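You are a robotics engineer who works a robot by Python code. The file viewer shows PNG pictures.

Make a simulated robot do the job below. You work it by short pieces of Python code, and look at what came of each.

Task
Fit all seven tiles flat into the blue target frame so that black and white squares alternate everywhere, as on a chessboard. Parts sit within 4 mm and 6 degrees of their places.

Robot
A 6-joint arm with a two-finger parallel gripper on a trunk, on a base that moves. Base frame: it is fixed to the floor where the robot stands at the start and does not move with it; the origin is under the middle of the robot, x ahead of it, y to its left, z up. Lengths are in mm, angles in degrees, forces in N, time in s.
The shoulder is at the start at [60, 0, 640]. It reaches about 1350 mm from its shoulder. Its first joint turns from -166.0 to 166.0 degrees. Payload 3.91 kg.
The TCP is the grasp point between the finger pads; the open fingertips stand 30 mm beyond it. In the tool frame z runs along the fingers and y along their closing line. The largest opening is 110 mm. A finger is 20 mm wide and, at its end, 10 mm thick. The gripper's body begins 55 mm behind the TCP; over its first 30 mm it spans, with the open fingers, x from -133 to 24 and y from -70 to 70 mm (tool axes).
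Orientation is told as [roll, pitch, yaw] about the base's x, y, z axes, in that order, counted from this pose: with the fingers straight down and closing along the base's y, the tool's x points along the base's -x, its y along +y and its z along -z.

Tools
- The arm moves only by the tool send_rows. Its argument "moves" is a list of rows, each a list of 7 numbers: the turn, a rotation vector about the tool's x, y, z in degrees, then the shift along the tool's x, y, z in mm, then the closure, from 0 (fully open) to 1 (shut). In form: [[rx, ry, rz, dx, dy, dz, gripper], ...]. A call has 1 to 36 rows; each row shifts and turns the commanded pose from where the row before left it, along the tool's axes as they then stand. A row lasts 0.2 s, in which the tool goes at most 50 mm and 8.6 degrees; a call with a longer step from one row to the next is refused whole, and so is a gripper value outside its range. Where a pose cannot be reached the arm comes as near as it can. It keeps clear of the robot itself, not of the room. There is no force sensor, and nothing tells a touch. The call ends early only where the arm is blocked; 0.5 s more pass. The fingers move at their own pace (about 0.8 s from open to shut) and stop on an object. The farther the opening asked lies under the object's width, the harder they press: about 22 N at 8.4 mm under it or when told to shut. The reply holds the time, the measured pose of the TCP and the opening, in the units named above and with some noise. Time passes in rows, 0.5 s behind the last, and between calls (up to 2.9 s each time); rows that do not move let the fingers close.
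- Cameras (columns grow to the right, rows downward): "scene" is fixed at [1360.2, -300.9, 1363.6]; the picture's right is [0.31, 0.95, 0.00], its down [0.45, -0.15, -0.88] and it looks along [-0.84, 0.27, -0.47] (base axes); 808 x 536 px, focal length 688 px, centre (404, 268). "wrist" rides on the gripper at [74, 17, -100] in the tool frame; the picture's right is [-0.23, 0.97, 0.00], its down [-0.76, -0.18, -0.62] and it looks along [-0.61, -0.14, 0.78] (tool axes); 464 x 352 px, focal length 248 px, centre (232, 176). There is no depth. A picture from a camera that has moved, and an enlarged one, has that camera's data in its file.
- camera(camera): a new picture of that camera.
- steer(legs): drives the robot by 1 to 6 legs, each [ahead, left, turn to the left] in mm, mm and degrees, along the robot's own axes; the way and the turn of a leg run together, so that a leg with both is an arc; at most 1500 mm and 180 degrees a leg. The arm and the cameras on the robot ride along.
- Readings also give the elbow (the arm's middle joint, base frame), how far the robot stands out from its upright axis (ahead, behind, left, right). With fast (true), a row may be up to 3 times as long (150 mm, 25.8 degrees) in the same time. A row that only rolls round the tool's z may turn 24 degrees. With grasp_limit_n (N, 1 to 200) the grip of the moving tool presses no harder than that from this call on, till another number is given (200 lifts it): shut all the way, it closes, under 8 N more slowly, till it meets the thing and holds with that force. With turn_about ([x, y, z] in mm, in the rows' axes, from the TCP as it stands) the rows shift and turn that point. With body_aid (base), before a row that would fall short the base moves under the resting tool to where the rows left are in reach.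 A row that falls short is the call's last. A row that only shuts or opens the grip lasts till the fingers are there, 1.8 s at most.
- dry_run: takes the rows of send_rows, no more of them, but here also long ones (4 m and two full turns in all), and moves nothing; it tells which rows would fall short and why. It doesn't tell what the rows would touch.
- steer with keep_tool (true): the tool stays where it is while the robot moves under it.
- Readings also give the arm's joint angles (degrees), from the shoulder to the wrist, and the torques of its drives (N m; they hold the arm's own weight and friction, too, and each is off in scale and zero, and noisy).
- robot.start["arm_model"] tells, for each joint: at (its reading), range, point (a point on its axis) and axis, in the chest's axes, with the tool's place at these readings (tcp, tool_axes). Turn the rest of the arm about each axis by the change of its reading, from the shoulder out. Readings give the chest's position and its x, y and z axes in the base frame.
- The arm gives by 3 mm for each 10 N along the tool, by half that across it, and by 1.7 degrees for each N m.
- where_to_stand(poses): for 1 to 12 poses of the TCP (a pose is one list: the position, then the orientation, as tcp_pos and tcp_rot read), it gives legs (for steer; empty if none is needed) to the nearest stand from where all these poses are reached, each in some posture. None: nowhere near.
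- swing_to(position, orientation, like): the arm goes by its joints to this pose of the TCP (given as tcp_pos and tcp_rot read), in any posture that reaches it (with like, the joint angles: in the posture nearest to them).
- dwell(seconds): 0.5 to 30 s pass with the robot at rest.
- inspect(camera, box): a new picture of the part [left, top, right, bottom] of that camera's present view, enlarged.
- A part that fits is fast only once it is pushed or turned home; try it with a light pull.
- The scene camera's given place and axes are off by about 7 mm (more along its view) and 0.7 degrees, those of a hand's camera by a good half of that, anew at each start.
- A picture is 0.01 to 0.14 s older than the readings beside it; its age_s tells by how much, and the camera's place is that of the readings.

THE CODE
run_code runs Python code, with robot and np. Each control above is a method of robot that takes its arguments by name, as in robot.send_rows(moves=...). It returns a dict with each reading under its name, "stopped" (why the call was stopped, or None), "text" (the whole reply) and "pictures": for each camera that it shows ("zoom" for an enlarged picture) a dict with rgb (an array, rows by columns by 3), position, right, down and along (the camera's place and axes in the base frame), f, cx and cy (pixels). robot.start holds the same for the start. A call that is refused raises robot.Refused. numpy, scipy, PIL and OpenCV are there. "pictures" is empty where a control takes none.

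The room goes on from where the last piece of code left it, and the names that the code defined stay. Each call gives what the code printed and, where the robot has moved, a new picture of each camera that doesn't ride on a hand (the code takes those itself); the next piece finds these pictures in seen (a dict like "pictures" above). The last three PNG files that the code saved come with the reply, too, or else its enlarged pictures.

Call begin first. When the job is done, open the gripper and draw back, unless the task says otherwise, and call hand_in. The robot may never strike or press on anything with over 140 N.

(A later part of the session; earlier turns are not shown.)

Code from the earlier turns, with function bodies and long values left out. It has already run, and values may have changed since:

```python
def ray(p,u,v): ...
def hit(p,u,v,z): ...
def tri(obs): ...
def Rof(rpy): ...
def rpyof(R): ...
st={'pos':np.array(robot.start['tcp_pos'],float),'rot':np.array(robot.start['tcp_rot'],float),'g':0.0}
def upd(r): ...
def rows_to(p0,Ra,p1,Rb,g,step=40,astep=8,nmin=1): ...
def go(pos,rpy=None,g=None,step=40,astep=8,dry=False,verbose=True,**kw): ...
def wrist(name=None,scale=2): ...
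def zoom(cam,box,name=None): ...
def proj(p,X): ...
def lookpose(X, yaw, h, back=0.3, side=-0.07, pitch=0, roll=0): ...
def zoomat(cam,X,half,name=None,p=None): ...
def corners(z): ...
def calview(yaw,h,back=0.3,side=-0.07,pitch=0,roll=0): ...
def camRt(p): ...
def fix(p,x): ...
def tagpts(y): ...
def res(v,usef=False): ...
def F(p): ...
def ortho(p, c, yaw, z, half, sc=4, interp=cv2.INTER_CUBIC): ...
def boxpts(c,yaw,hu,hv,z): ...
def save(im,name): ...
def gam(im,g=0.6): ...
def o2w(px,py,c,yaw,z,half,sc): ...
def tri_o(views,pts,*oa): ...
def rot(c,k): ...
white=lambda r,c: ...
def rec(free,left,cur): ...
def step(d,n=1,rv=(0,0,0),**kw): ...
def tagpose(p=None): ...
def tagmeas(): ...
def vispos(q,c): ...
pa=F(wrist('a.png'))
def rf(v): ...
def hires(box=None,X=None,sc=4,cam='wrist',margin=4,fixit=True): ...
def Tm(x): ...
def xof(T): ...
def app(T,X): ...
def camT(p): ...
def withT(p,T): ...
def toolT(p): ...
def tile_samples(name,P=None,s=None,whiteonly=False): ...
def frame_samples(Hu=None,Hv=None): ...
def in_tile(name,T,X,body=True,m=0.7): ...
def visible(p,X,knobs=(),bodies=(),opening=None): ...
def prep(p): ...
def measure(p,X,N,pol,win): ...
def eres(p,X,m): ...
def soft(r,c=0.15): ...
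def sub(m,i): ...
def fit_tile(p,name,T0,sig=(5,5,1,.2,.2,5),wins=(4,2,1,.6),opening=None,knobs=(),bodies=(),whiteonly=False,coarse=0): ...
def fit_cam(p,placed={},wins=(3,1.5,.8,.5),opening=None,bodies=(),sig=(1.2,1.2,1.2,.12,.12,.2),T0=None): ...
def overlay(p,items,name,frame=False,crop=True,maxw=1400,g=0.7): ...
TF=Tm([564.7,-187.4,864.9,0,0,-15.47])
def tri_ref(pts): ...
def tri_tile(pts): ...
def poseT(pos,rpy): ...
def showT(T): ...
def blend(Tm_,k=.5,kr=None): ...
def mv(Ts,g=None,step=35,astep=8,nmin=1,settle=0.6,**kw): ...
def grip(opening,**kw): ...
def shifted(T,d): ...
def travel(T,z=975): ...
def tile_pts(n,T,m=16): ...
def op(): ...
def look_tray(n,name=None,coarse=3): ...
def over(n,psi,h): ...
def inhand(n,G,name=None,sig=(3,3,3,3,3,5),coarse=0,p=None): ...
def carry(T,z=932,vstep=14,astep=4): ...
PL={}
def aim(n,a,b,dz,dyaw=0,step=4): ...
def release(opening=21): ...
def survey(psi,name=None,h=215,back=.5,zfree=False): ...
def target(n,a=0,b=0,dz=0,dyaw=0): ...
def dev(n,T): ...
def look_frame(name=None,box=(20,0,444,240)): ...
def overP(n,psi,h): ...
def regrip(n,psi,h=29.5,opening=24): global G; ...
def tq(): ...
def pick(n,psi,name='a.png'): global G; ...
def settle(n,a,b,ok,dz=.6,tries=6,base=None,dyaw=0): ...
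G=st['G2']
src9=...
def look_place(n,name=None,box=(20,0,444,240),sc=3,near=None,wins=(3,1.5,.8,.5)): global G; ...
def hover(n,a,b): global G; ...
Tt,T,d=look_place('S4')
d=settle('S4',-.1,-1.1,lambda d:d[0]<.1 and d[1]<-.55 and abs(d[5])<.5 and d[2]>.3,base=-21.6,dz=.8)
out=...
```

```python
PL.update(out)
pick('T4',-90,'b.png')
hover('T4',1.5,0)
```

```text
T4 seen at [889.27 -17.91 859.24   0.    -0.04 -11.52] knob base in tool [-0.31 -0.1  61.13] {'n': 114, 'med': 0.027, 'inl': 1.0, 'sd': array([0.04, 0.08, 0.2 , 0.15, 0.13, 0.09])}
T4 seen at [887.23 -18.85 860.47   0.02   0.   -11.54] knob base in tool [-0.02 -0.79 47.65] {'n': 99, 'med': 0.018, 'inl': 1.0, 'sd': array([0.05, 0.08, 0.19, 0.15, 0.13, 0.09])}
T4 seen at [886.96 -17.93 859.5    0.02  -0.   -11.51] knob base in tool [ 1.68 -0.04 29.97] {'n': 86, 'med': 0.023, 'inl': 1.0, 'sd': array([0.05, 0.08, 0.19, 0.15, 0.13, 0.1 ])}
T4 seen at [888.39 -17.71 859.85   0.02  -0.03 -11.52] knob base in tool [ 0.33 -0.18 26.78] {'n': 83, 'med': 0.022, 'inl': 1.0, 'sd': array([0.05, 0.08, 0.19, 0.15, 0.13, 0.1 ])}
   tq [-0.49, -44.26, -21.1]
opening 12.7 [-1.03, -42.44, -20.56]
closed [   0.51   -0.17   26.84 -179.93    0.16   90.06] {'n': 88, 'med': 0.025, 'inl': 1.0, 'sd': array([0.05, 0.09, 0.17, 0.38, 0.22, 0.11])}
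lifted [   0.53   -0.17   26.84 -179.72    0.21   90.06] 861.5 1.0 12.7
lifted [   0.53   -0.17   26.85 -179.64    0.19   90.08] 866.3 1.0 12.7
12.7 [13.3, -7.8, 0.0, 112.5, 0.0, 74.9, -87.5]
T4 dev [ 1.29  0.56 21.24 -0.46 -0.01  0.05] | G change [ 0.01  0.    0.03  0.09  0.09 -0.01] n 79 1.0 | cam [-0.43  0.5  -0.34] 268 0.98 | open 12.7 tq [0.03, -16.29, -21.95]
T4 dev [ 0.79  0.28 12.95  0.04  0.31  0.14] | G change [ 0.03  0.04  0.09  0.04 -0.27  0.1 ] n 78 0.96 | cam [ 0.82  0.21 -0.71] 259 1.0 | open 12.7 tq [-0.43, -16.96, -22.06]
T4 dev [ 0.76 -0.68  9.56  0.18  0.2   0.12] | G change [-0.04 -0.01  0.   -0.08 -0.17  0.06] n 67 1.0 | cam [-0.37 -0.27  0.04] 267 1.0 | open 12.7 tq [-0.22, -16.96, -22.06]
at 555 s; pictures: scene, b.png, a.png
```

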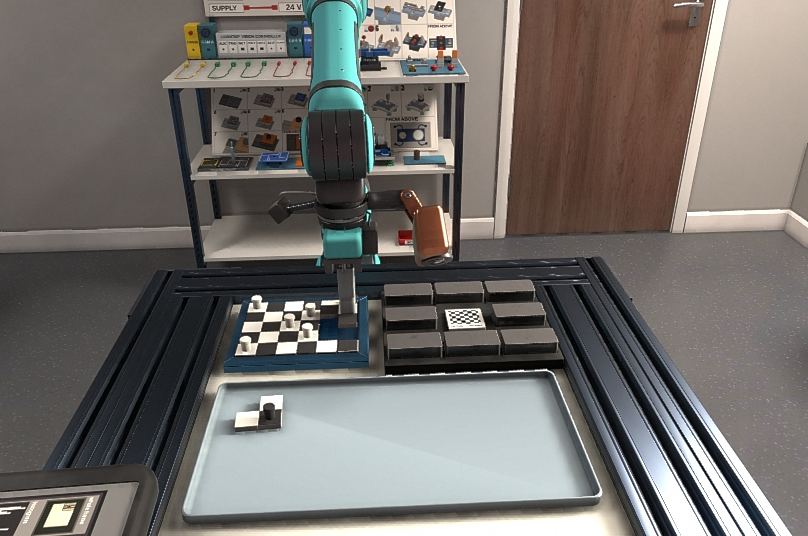

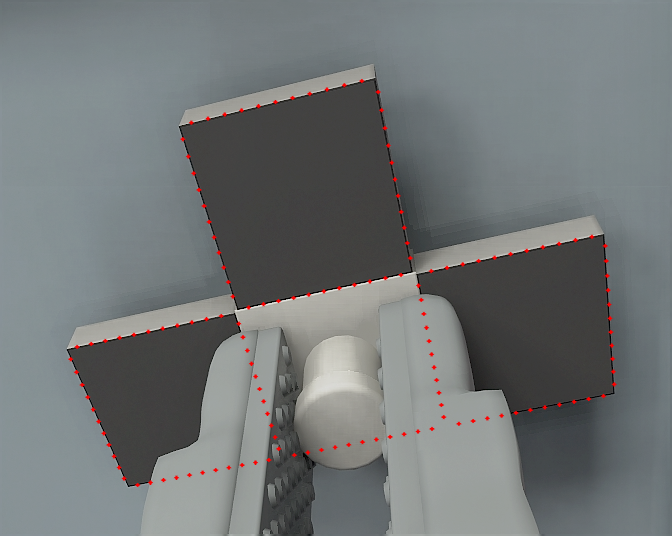

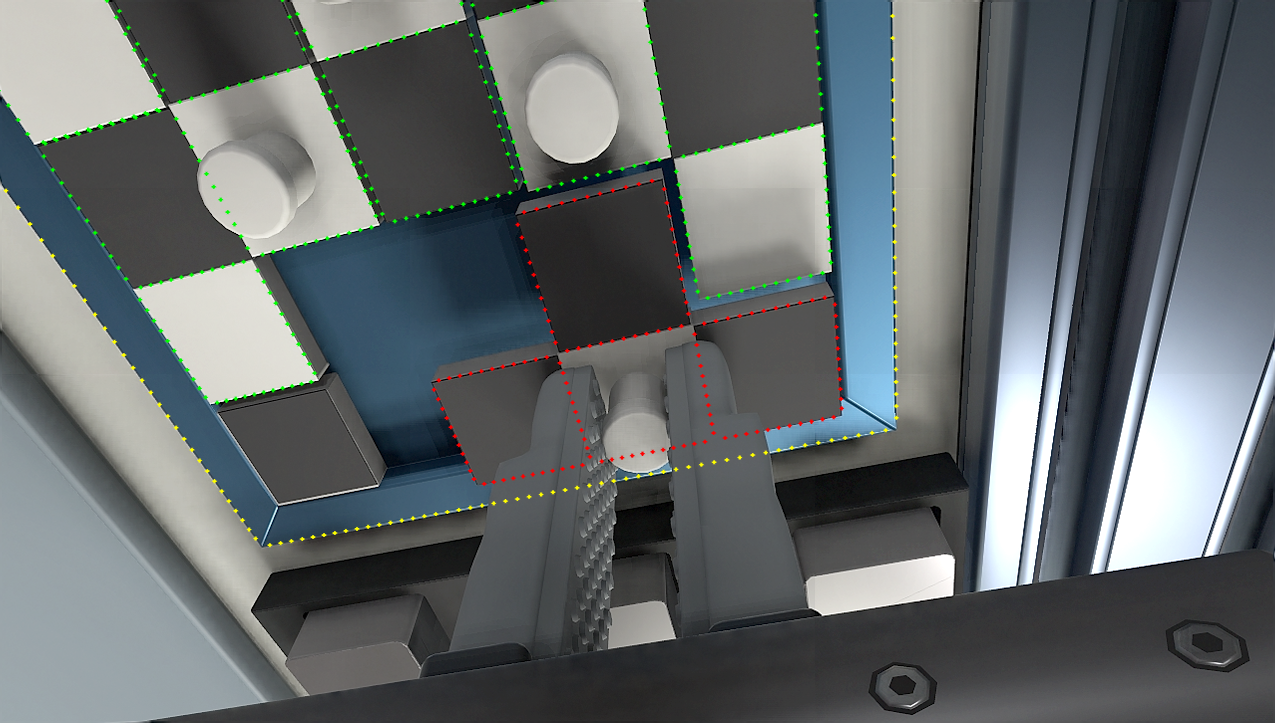

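```python
aim('T4',1,0,6,step=2);Tt,T,d=look_place('T4')
assert d[2]<7.4 and tq()[2]<-21
blend(Tt,.3)
aim('T4',.7,0,2.5,step=2);Tt,T,d=look_place('T4')
assert d[2]<4.2
blend(Tt,.3)
d=settle('T4',-.7,.6,lambda d:d[0]<-.3 and d[1]>0 and abs(d[5])<.5 and d[2]>.3,base=-21.5,dz=.8)
if d is not None:
    PL['T4']=target('T4',d[0],d[1],0,d[5]);release();q,out=survey(-90,'a.png')
```

```text
T4 dev [0.78 0.06 6.32 0.11 0.12 0.07] | G change [-0.07  0.01  0.03 -0.03 -0.09  0.03] n 64 1.0 | cam [1.43 1.11 0.32] 236 1.0 | open 12.7 tq [-0.37, -16.14, -21.8]
T4 dev [0.65 0.06 2.9  0.1  0.11 0.09] | G change [-0.04  0.02  0.06 -0.03 -0.11  0.05] n 70 0.91 | cam [-0.51  1.87  0.66] 246 0.99 | open 12.7 tq [-0.53, -16.5, -21.76]
T4 dev [-0.62  0.13  0.52  0.05 -0.02  0.05] | G change [-0.06  0.01 -0.03  0.02  0.02  0.01] n 52 1.0 | cam [0.26 0.57 0.27] 237 0.98 | open 12.7 tq [-0.13, -16.25, -22.18]
open 20.4 [-0.89, -16.2, -21.37]
cam {'x': array([-0.2 , -0.22, -1.04, -0.09,  0.05,  0.01]), 'n': 136, 'med': 0.013, 'inl': 0.99, 'sd': array([0.27, 0.46, 0.14, 0.08, 0.06, 0.04])}
V5 free [-0.8  -0.34 -0.01  0.31  0.09 -0.11] flat [-0.78 -0.45  0.02] 124 0.97 0.02
L4 free [ 0.74 -0.45  0.03  0.16 -0.14  0.03] flat [ 0.74 -0.51  0.01] 67 1.0 0.011
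T5 free [-0.01 -1.1   0.24  0.19 -0.02 -0.03] flat [-0.02 -1.21 -0.04] 125 1.0 0.016
Z4 free [ 0.48 -1.11  0.12  0.08 -0.12  0.16] flat [ 0.49 -1.15  0.11] 82 1.0 0.014
S4 free [-0.78 -0.63  0.    0.13  0.11 -0.19] flat [-0.78 -0.64 -0.13] 82 1.0 0.012
T4 free [-0.7   0.31  0.03 -0.04 -0.09  0.09] flat [-0.71  0.31  0.08] 44 1.0 0.008
at 575 s; pictures: scene, a.png
```

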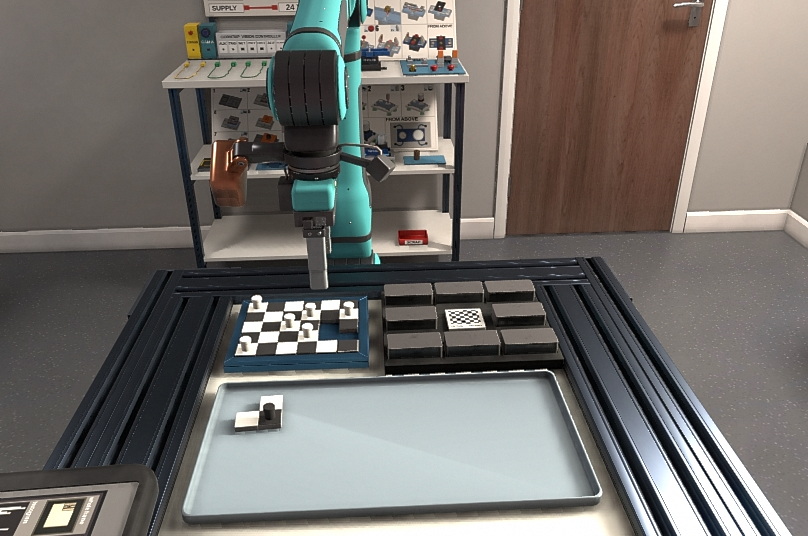

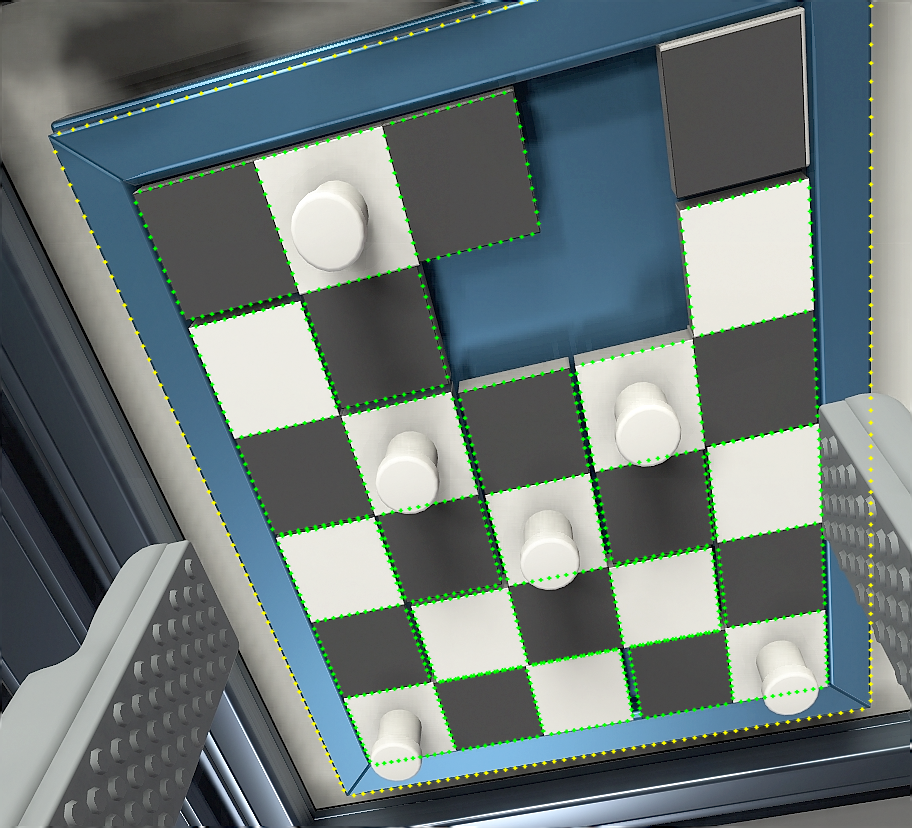

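```python
PL.update(out)
pick('L3',0,'b.png')
hover('L3',-.35,-.5)
```

```text
L3 seen at [ 732.46 -255.45  858.95    0.01    0.01  -11.59] knob base in tool [ 1.67 -1.28 63.26] {'n': 89, 'med': 0.016, 'inl': 1.0, 'sd': array([0.1 , 0.07, 0.29, 0.14, 0.15, 0.12])}
L3 seen at [ 731.21 -255.48  858.49    0.02   -0.    -11.55] knob base in tool [ 0.73 -0.5  48.51] {'n': 83, 'med': 0.017, 'inl': 1.0, 'sd': array([0.11, 0.07, 0.28, 0.14, 0.15, 0.12])}
L3 seen at [ 733.11 -255.25  859.18    0.02    0.01  -11.5 ] knob base in tool [-0.13  0.28 29.69] {'n': 60, 'med': 0.016, 'inl': 1.0, 'sd': array([0.12, 0.09, 0.29, 0.14, 0.15, 0.16])}
L3 seen at [ 731.48 -255.89  858.62    0.01    0.01  -11.54] knob base in tool [-0.8  -0.55 26.72] {'n': 55, 'med': 0.017, 'inl': 1.0, 'sd': array([0.12, 0.1 , 0.29, 0.14, 0.15, 0.17])}
   tq [-0.88, -35.13, -21.79]
opening 12.4 [-0.97, -34.99, -20.48]
closed [  -0.75   -0.08   26.78 -179.81   -0.08 -179.85] {'n': 63, 'med': 0.013, 'inl': 1.0, 'sd': array([0.14, 0.1 , 0.33, 0.34, 0.43, 0.15])}
lifted [  -0.72   -0.06   26.74 -179.74   -0.21 -179.86] 862.2 1.0 12.4
lifted [  -0.7    -0.04   26.72 -179.69   -0.28 -179.88] 867.4 1.0 12.4
12.4 [16.1, -2.9, 0.0, 107.8, 0.0, 74.8, 89.2]
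L3 dev [-0.5   0.35 21.72 -0.16  0.04 -0.11] | G change [-0.08 -0.12  0.02  0.03 -0.03 -0.1 ] n 63 1.0 | cam [-1.13 -0.46 -1.44] 274 1.0 | open 12.4 tq [-0.52, -21.18, -21.47]
L3 dev [-0.62 -2.06 12.76 -0.19  0.11 -0.09] | G change [ 0.02  0.   -0.01 -0.05 -0.01  0.02] n 63 1.0 | cam [-2.35  0.49 -0.01] 266 0.97 | open 12.4 tq [-0.41, -21.15, -21.28]
L3 dev [-0.59 -1.27 10.41  0.32  0.15  0.4 ] | G change [ 0.03 -0.   -0.03 -0.06 -0.01  0.01] n 63 1.0 | cam [-1.24  1.07  0.82] 258 0.97 | open 12.4 tq [-0.51, -21.19, -21.76]
at 606 s; pictures: scene, b.png, a.png
```

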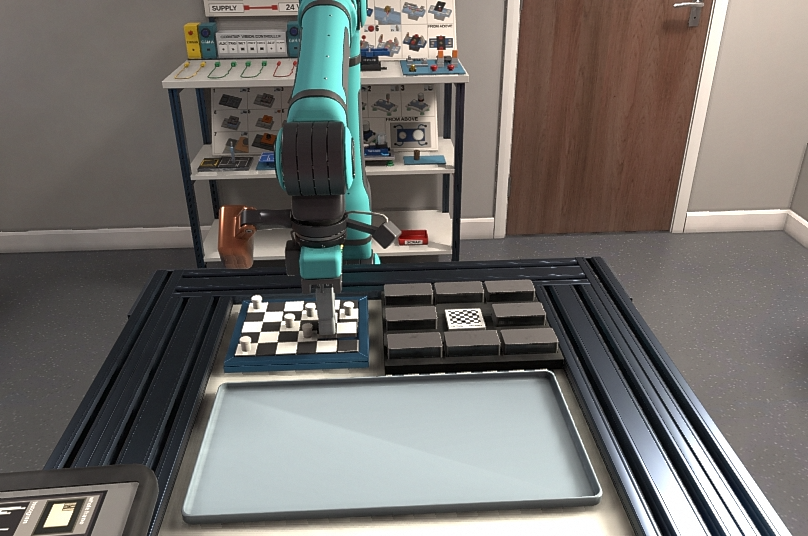

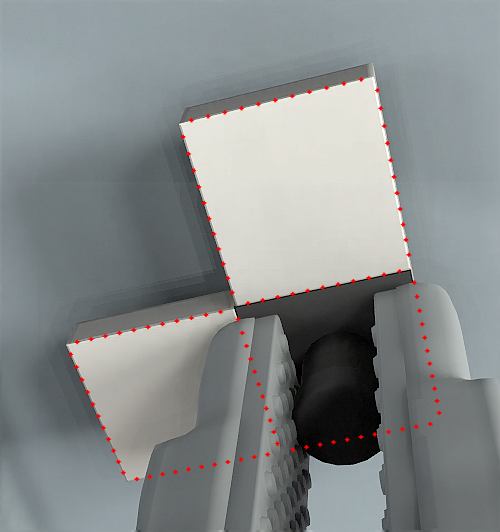

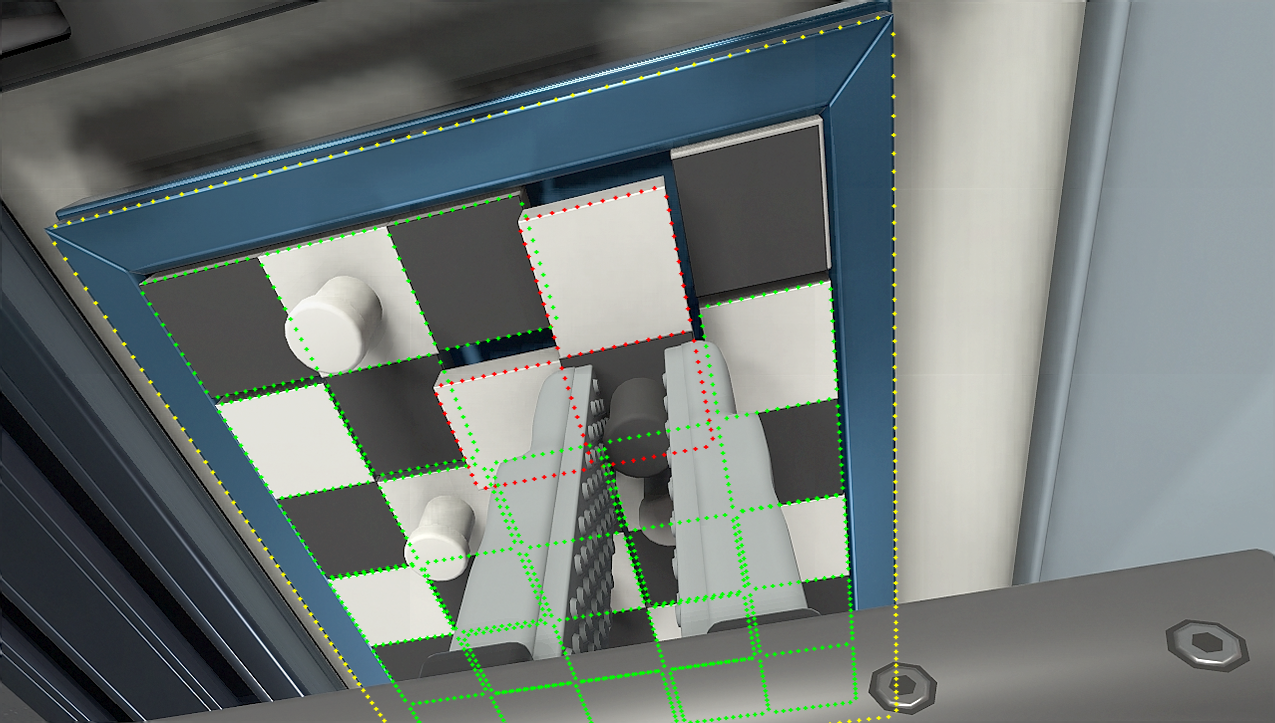

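```python
aim('L3',-.35,-.4,6,step=2);Tt,T,d=look_place('L3')
assert d[2]<7.4 and tq()[2]<-20.8
blend(Tt,.3)
aim('L3',-.3,-.4,2.5,step=2);Tt,T,d=look_place('L3')
assert d[2]<4.2
blend(Tt,.3)
d=settle('L3',-.2,-.3,lambda d:abs(d[0])<1 and abs(d[1])<1.2 and abs(d[5])<.8 and d[2]>.2,base=-21.5,dz=.7)
if d is not None:
    PL['L3']=target('L3',d[0],d[1],0,d[5]);release();q,out=survey(-90,'a.png')
```

```text
L3 dev [-0.34 -0.01  5.93  0.31  0.11  0.42] | G change [ 0.03  0.01 -0.01 -0.03 -0.    0.02] n 63 1.0 | cam [-0.19 -0.22  0.09] 248 1.0 | open 12.4 tq [-0.05, -21.15, -21.77]
L3 dev [-1.24 -0.25  3.14  0.02 -0.13  0.09] | G change [ 0.03  0.01 -0.01 -0.04 -0.    0.03] n 63 1.0 | cam [-0.78 -0.55 -0.29] 245 1.0 | open 12.4 tq [-0.47, -21.17, -21.58]
L3 dev [-0.56 -0.55  1.56  0.01 -0.1   0.1 ] | G change [ 0.03  0.01  0.01 -0.05  0.01  0.04] n 63 1.0 | cam [-1.15  0.61  0.67] 238 1.0 | open 12.4 tq [-0.47, -21.22, -21.89]
L3 dev [ 0.46 -0.77  1.26  0.   -0.08  0.09] | G change [ 0.03  0.01  0.01 -0.06  0.    0.03] n 63 1.0 | cam [-1.01 -0.88 -0.44] 230 1.0 | open 12.4 tq [-0.83, -20.64, -21.59]
open 21.2 [-0.59, -20.68, -21.69]
cam {'x': array([-0.64,  0.78,  0.55, -0.04, -0.04,  0.04]), 'n': 137, 'med': 0.014, 'inl': 0.99, 'sd': array([0.27, 0.43, 0.14, 0.08, 0.06, 0.03])}
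V5 free [-0.77 -0.32  0.05  0.29  0.14 -0.11] flat [-0.76 -0.45  0.03] 124 0.97 0.022
L4 free [ 0.77 -0.42  0.02  0.15 -0.09  0.02] flat [ 0.77 -0.48  0.  ] 67 1.0 0.008
T5 free [ 0.03 -1.09  0.24  0.16  0.04 -0.05] flat [ 0.01 -1.2  -0.03] 125 1.0 0.015
Z4 free [ 0.52 -1.08  0.19  0.2   0.01  0.18] flat [ 0.54 -1.15  0.14] 80 1.0 0.011
S4 free [-0.73 -0.6   0.05  0.12  0.16 -0.19] flat [-0.74 -0.62 -0.12] 81 1.0 0.011
T4 free [-0.65  0.34  0.06 -0.04 -0.05  0.1 ] flat [-0.66  0.33  0.09] 44 1.0 0.005
L3 free [ 0.46 -0.74  0.25  0.15 -0.    0.15] flat [ 0.45 -0.81  0.14] 88 1.0 0.014
at 623 s; pictures: scene, a.png
```

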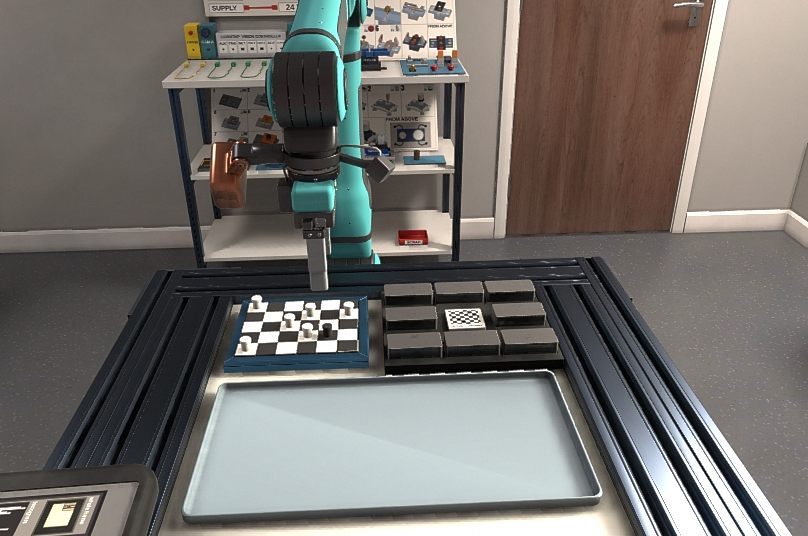

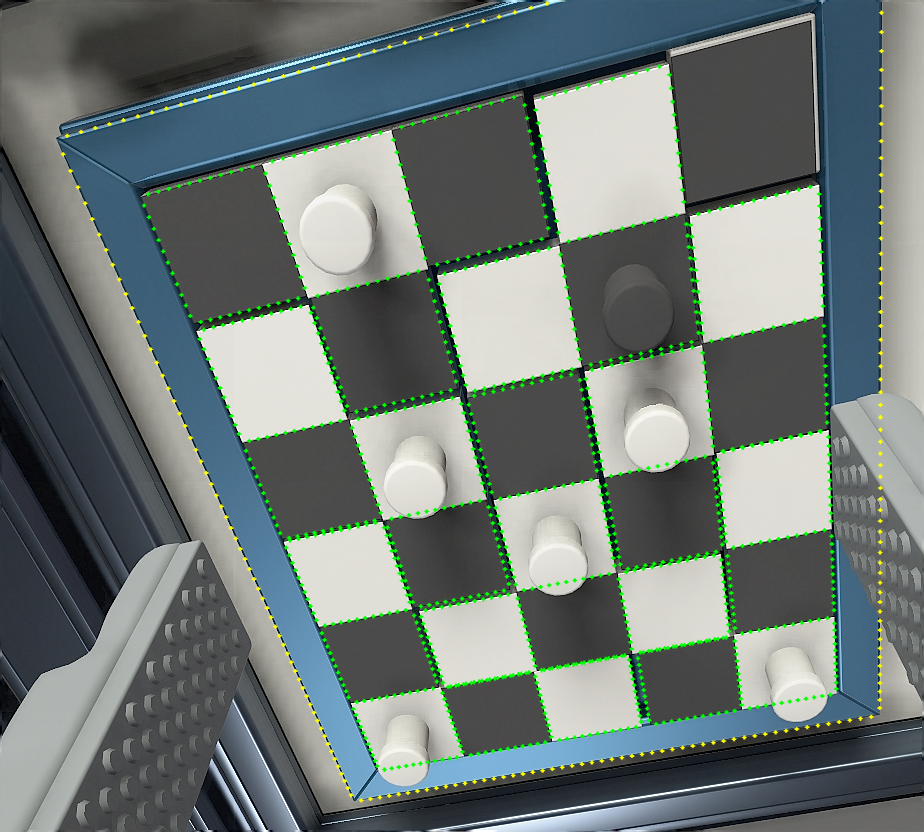

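```python
PL.update(out)
grip(110)
mv(shifted(st['C'],[0,0,110]),step=25)
mv(poseT([520,-180,1100],[0,0,-15]),step=25,astep=7)
p=hires(X=boxpts(TF[:3,3],-15.4,82,95,865),sc=4)
save(ortho(p,TF[:3,3],-15.47,867.2,(85,98),4),'b.png')
mv(poseT([500,100,1180],[0,0,0]),step=30,astep=7)
upd(robot.dwell(seconds=2));print(st['r']['text'])
z=zoom('scene',[210,270,390,390],'a.png')
```

```text
t: 635.0
tcp_pos: [498.5, 102.7, 1179.5]
tcp_rot: [0.0, -0.1, -0.1]
opening: 109.5
joint angles: [-13.3, -12.0, 0.0, 90.2, -0.1, 101.7, 13.4]
joint torques: [-0.42, -10.45, -2.31, -20.84, 0.19, -0.19, 0.06]
elbow: [-14.6, -17.7, 1227.8]
robot x, y, heading: [-2.7, -1.3, -0.1]
stands out: [634.0, 305.0, 305.0, 305.0]
chest position: [62.4, -0.3, 638.7]
chest axes: [[1.0, 0.0, -0.0019], [0.0, 1.0, -0.0002], [0.0019, 0.0002, 1.0]]
at 635 s; pictures: scene, b.png, a.png
```

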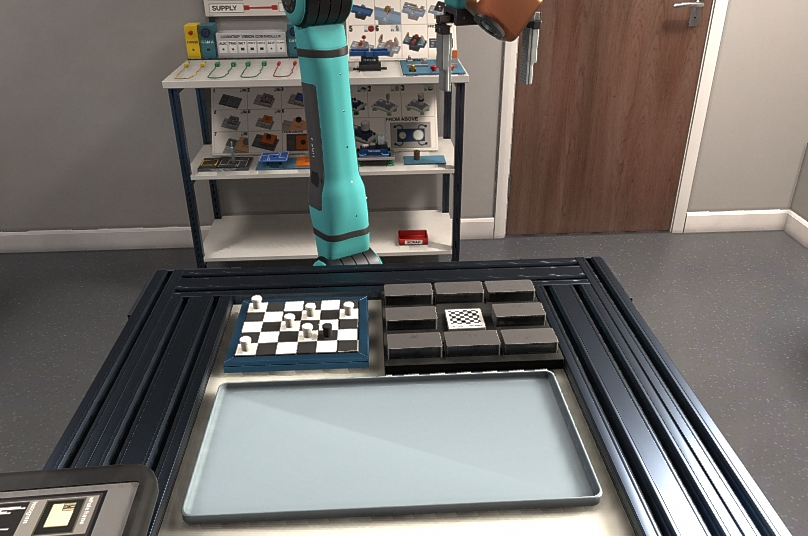

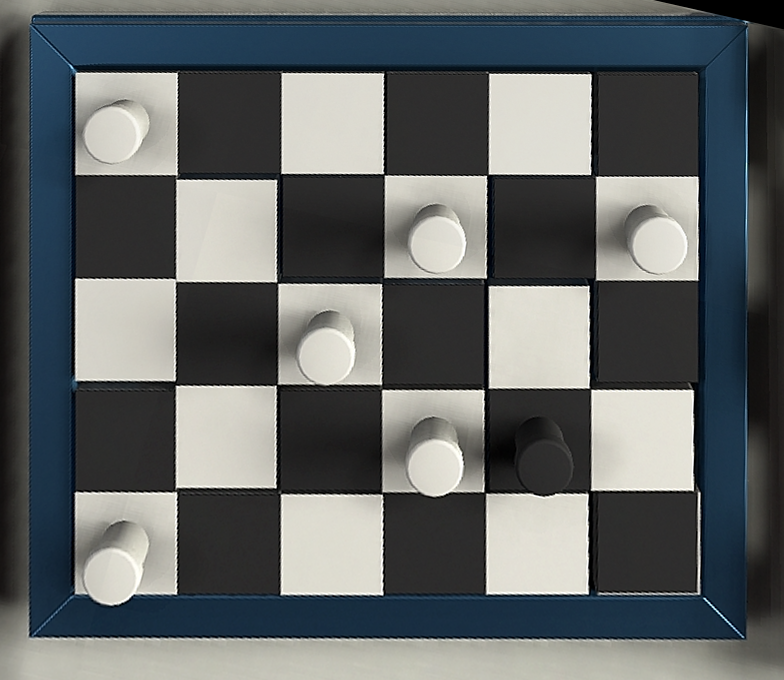

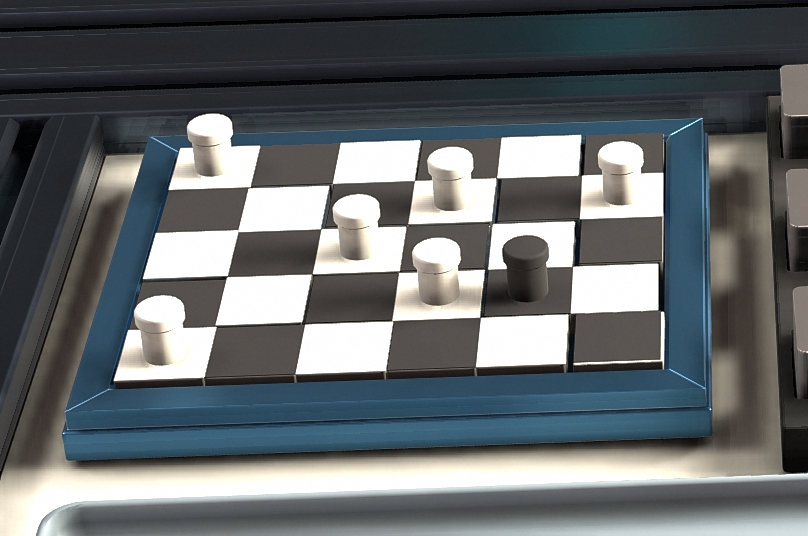

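Request:
hand_in()

```text
Handed in.
```

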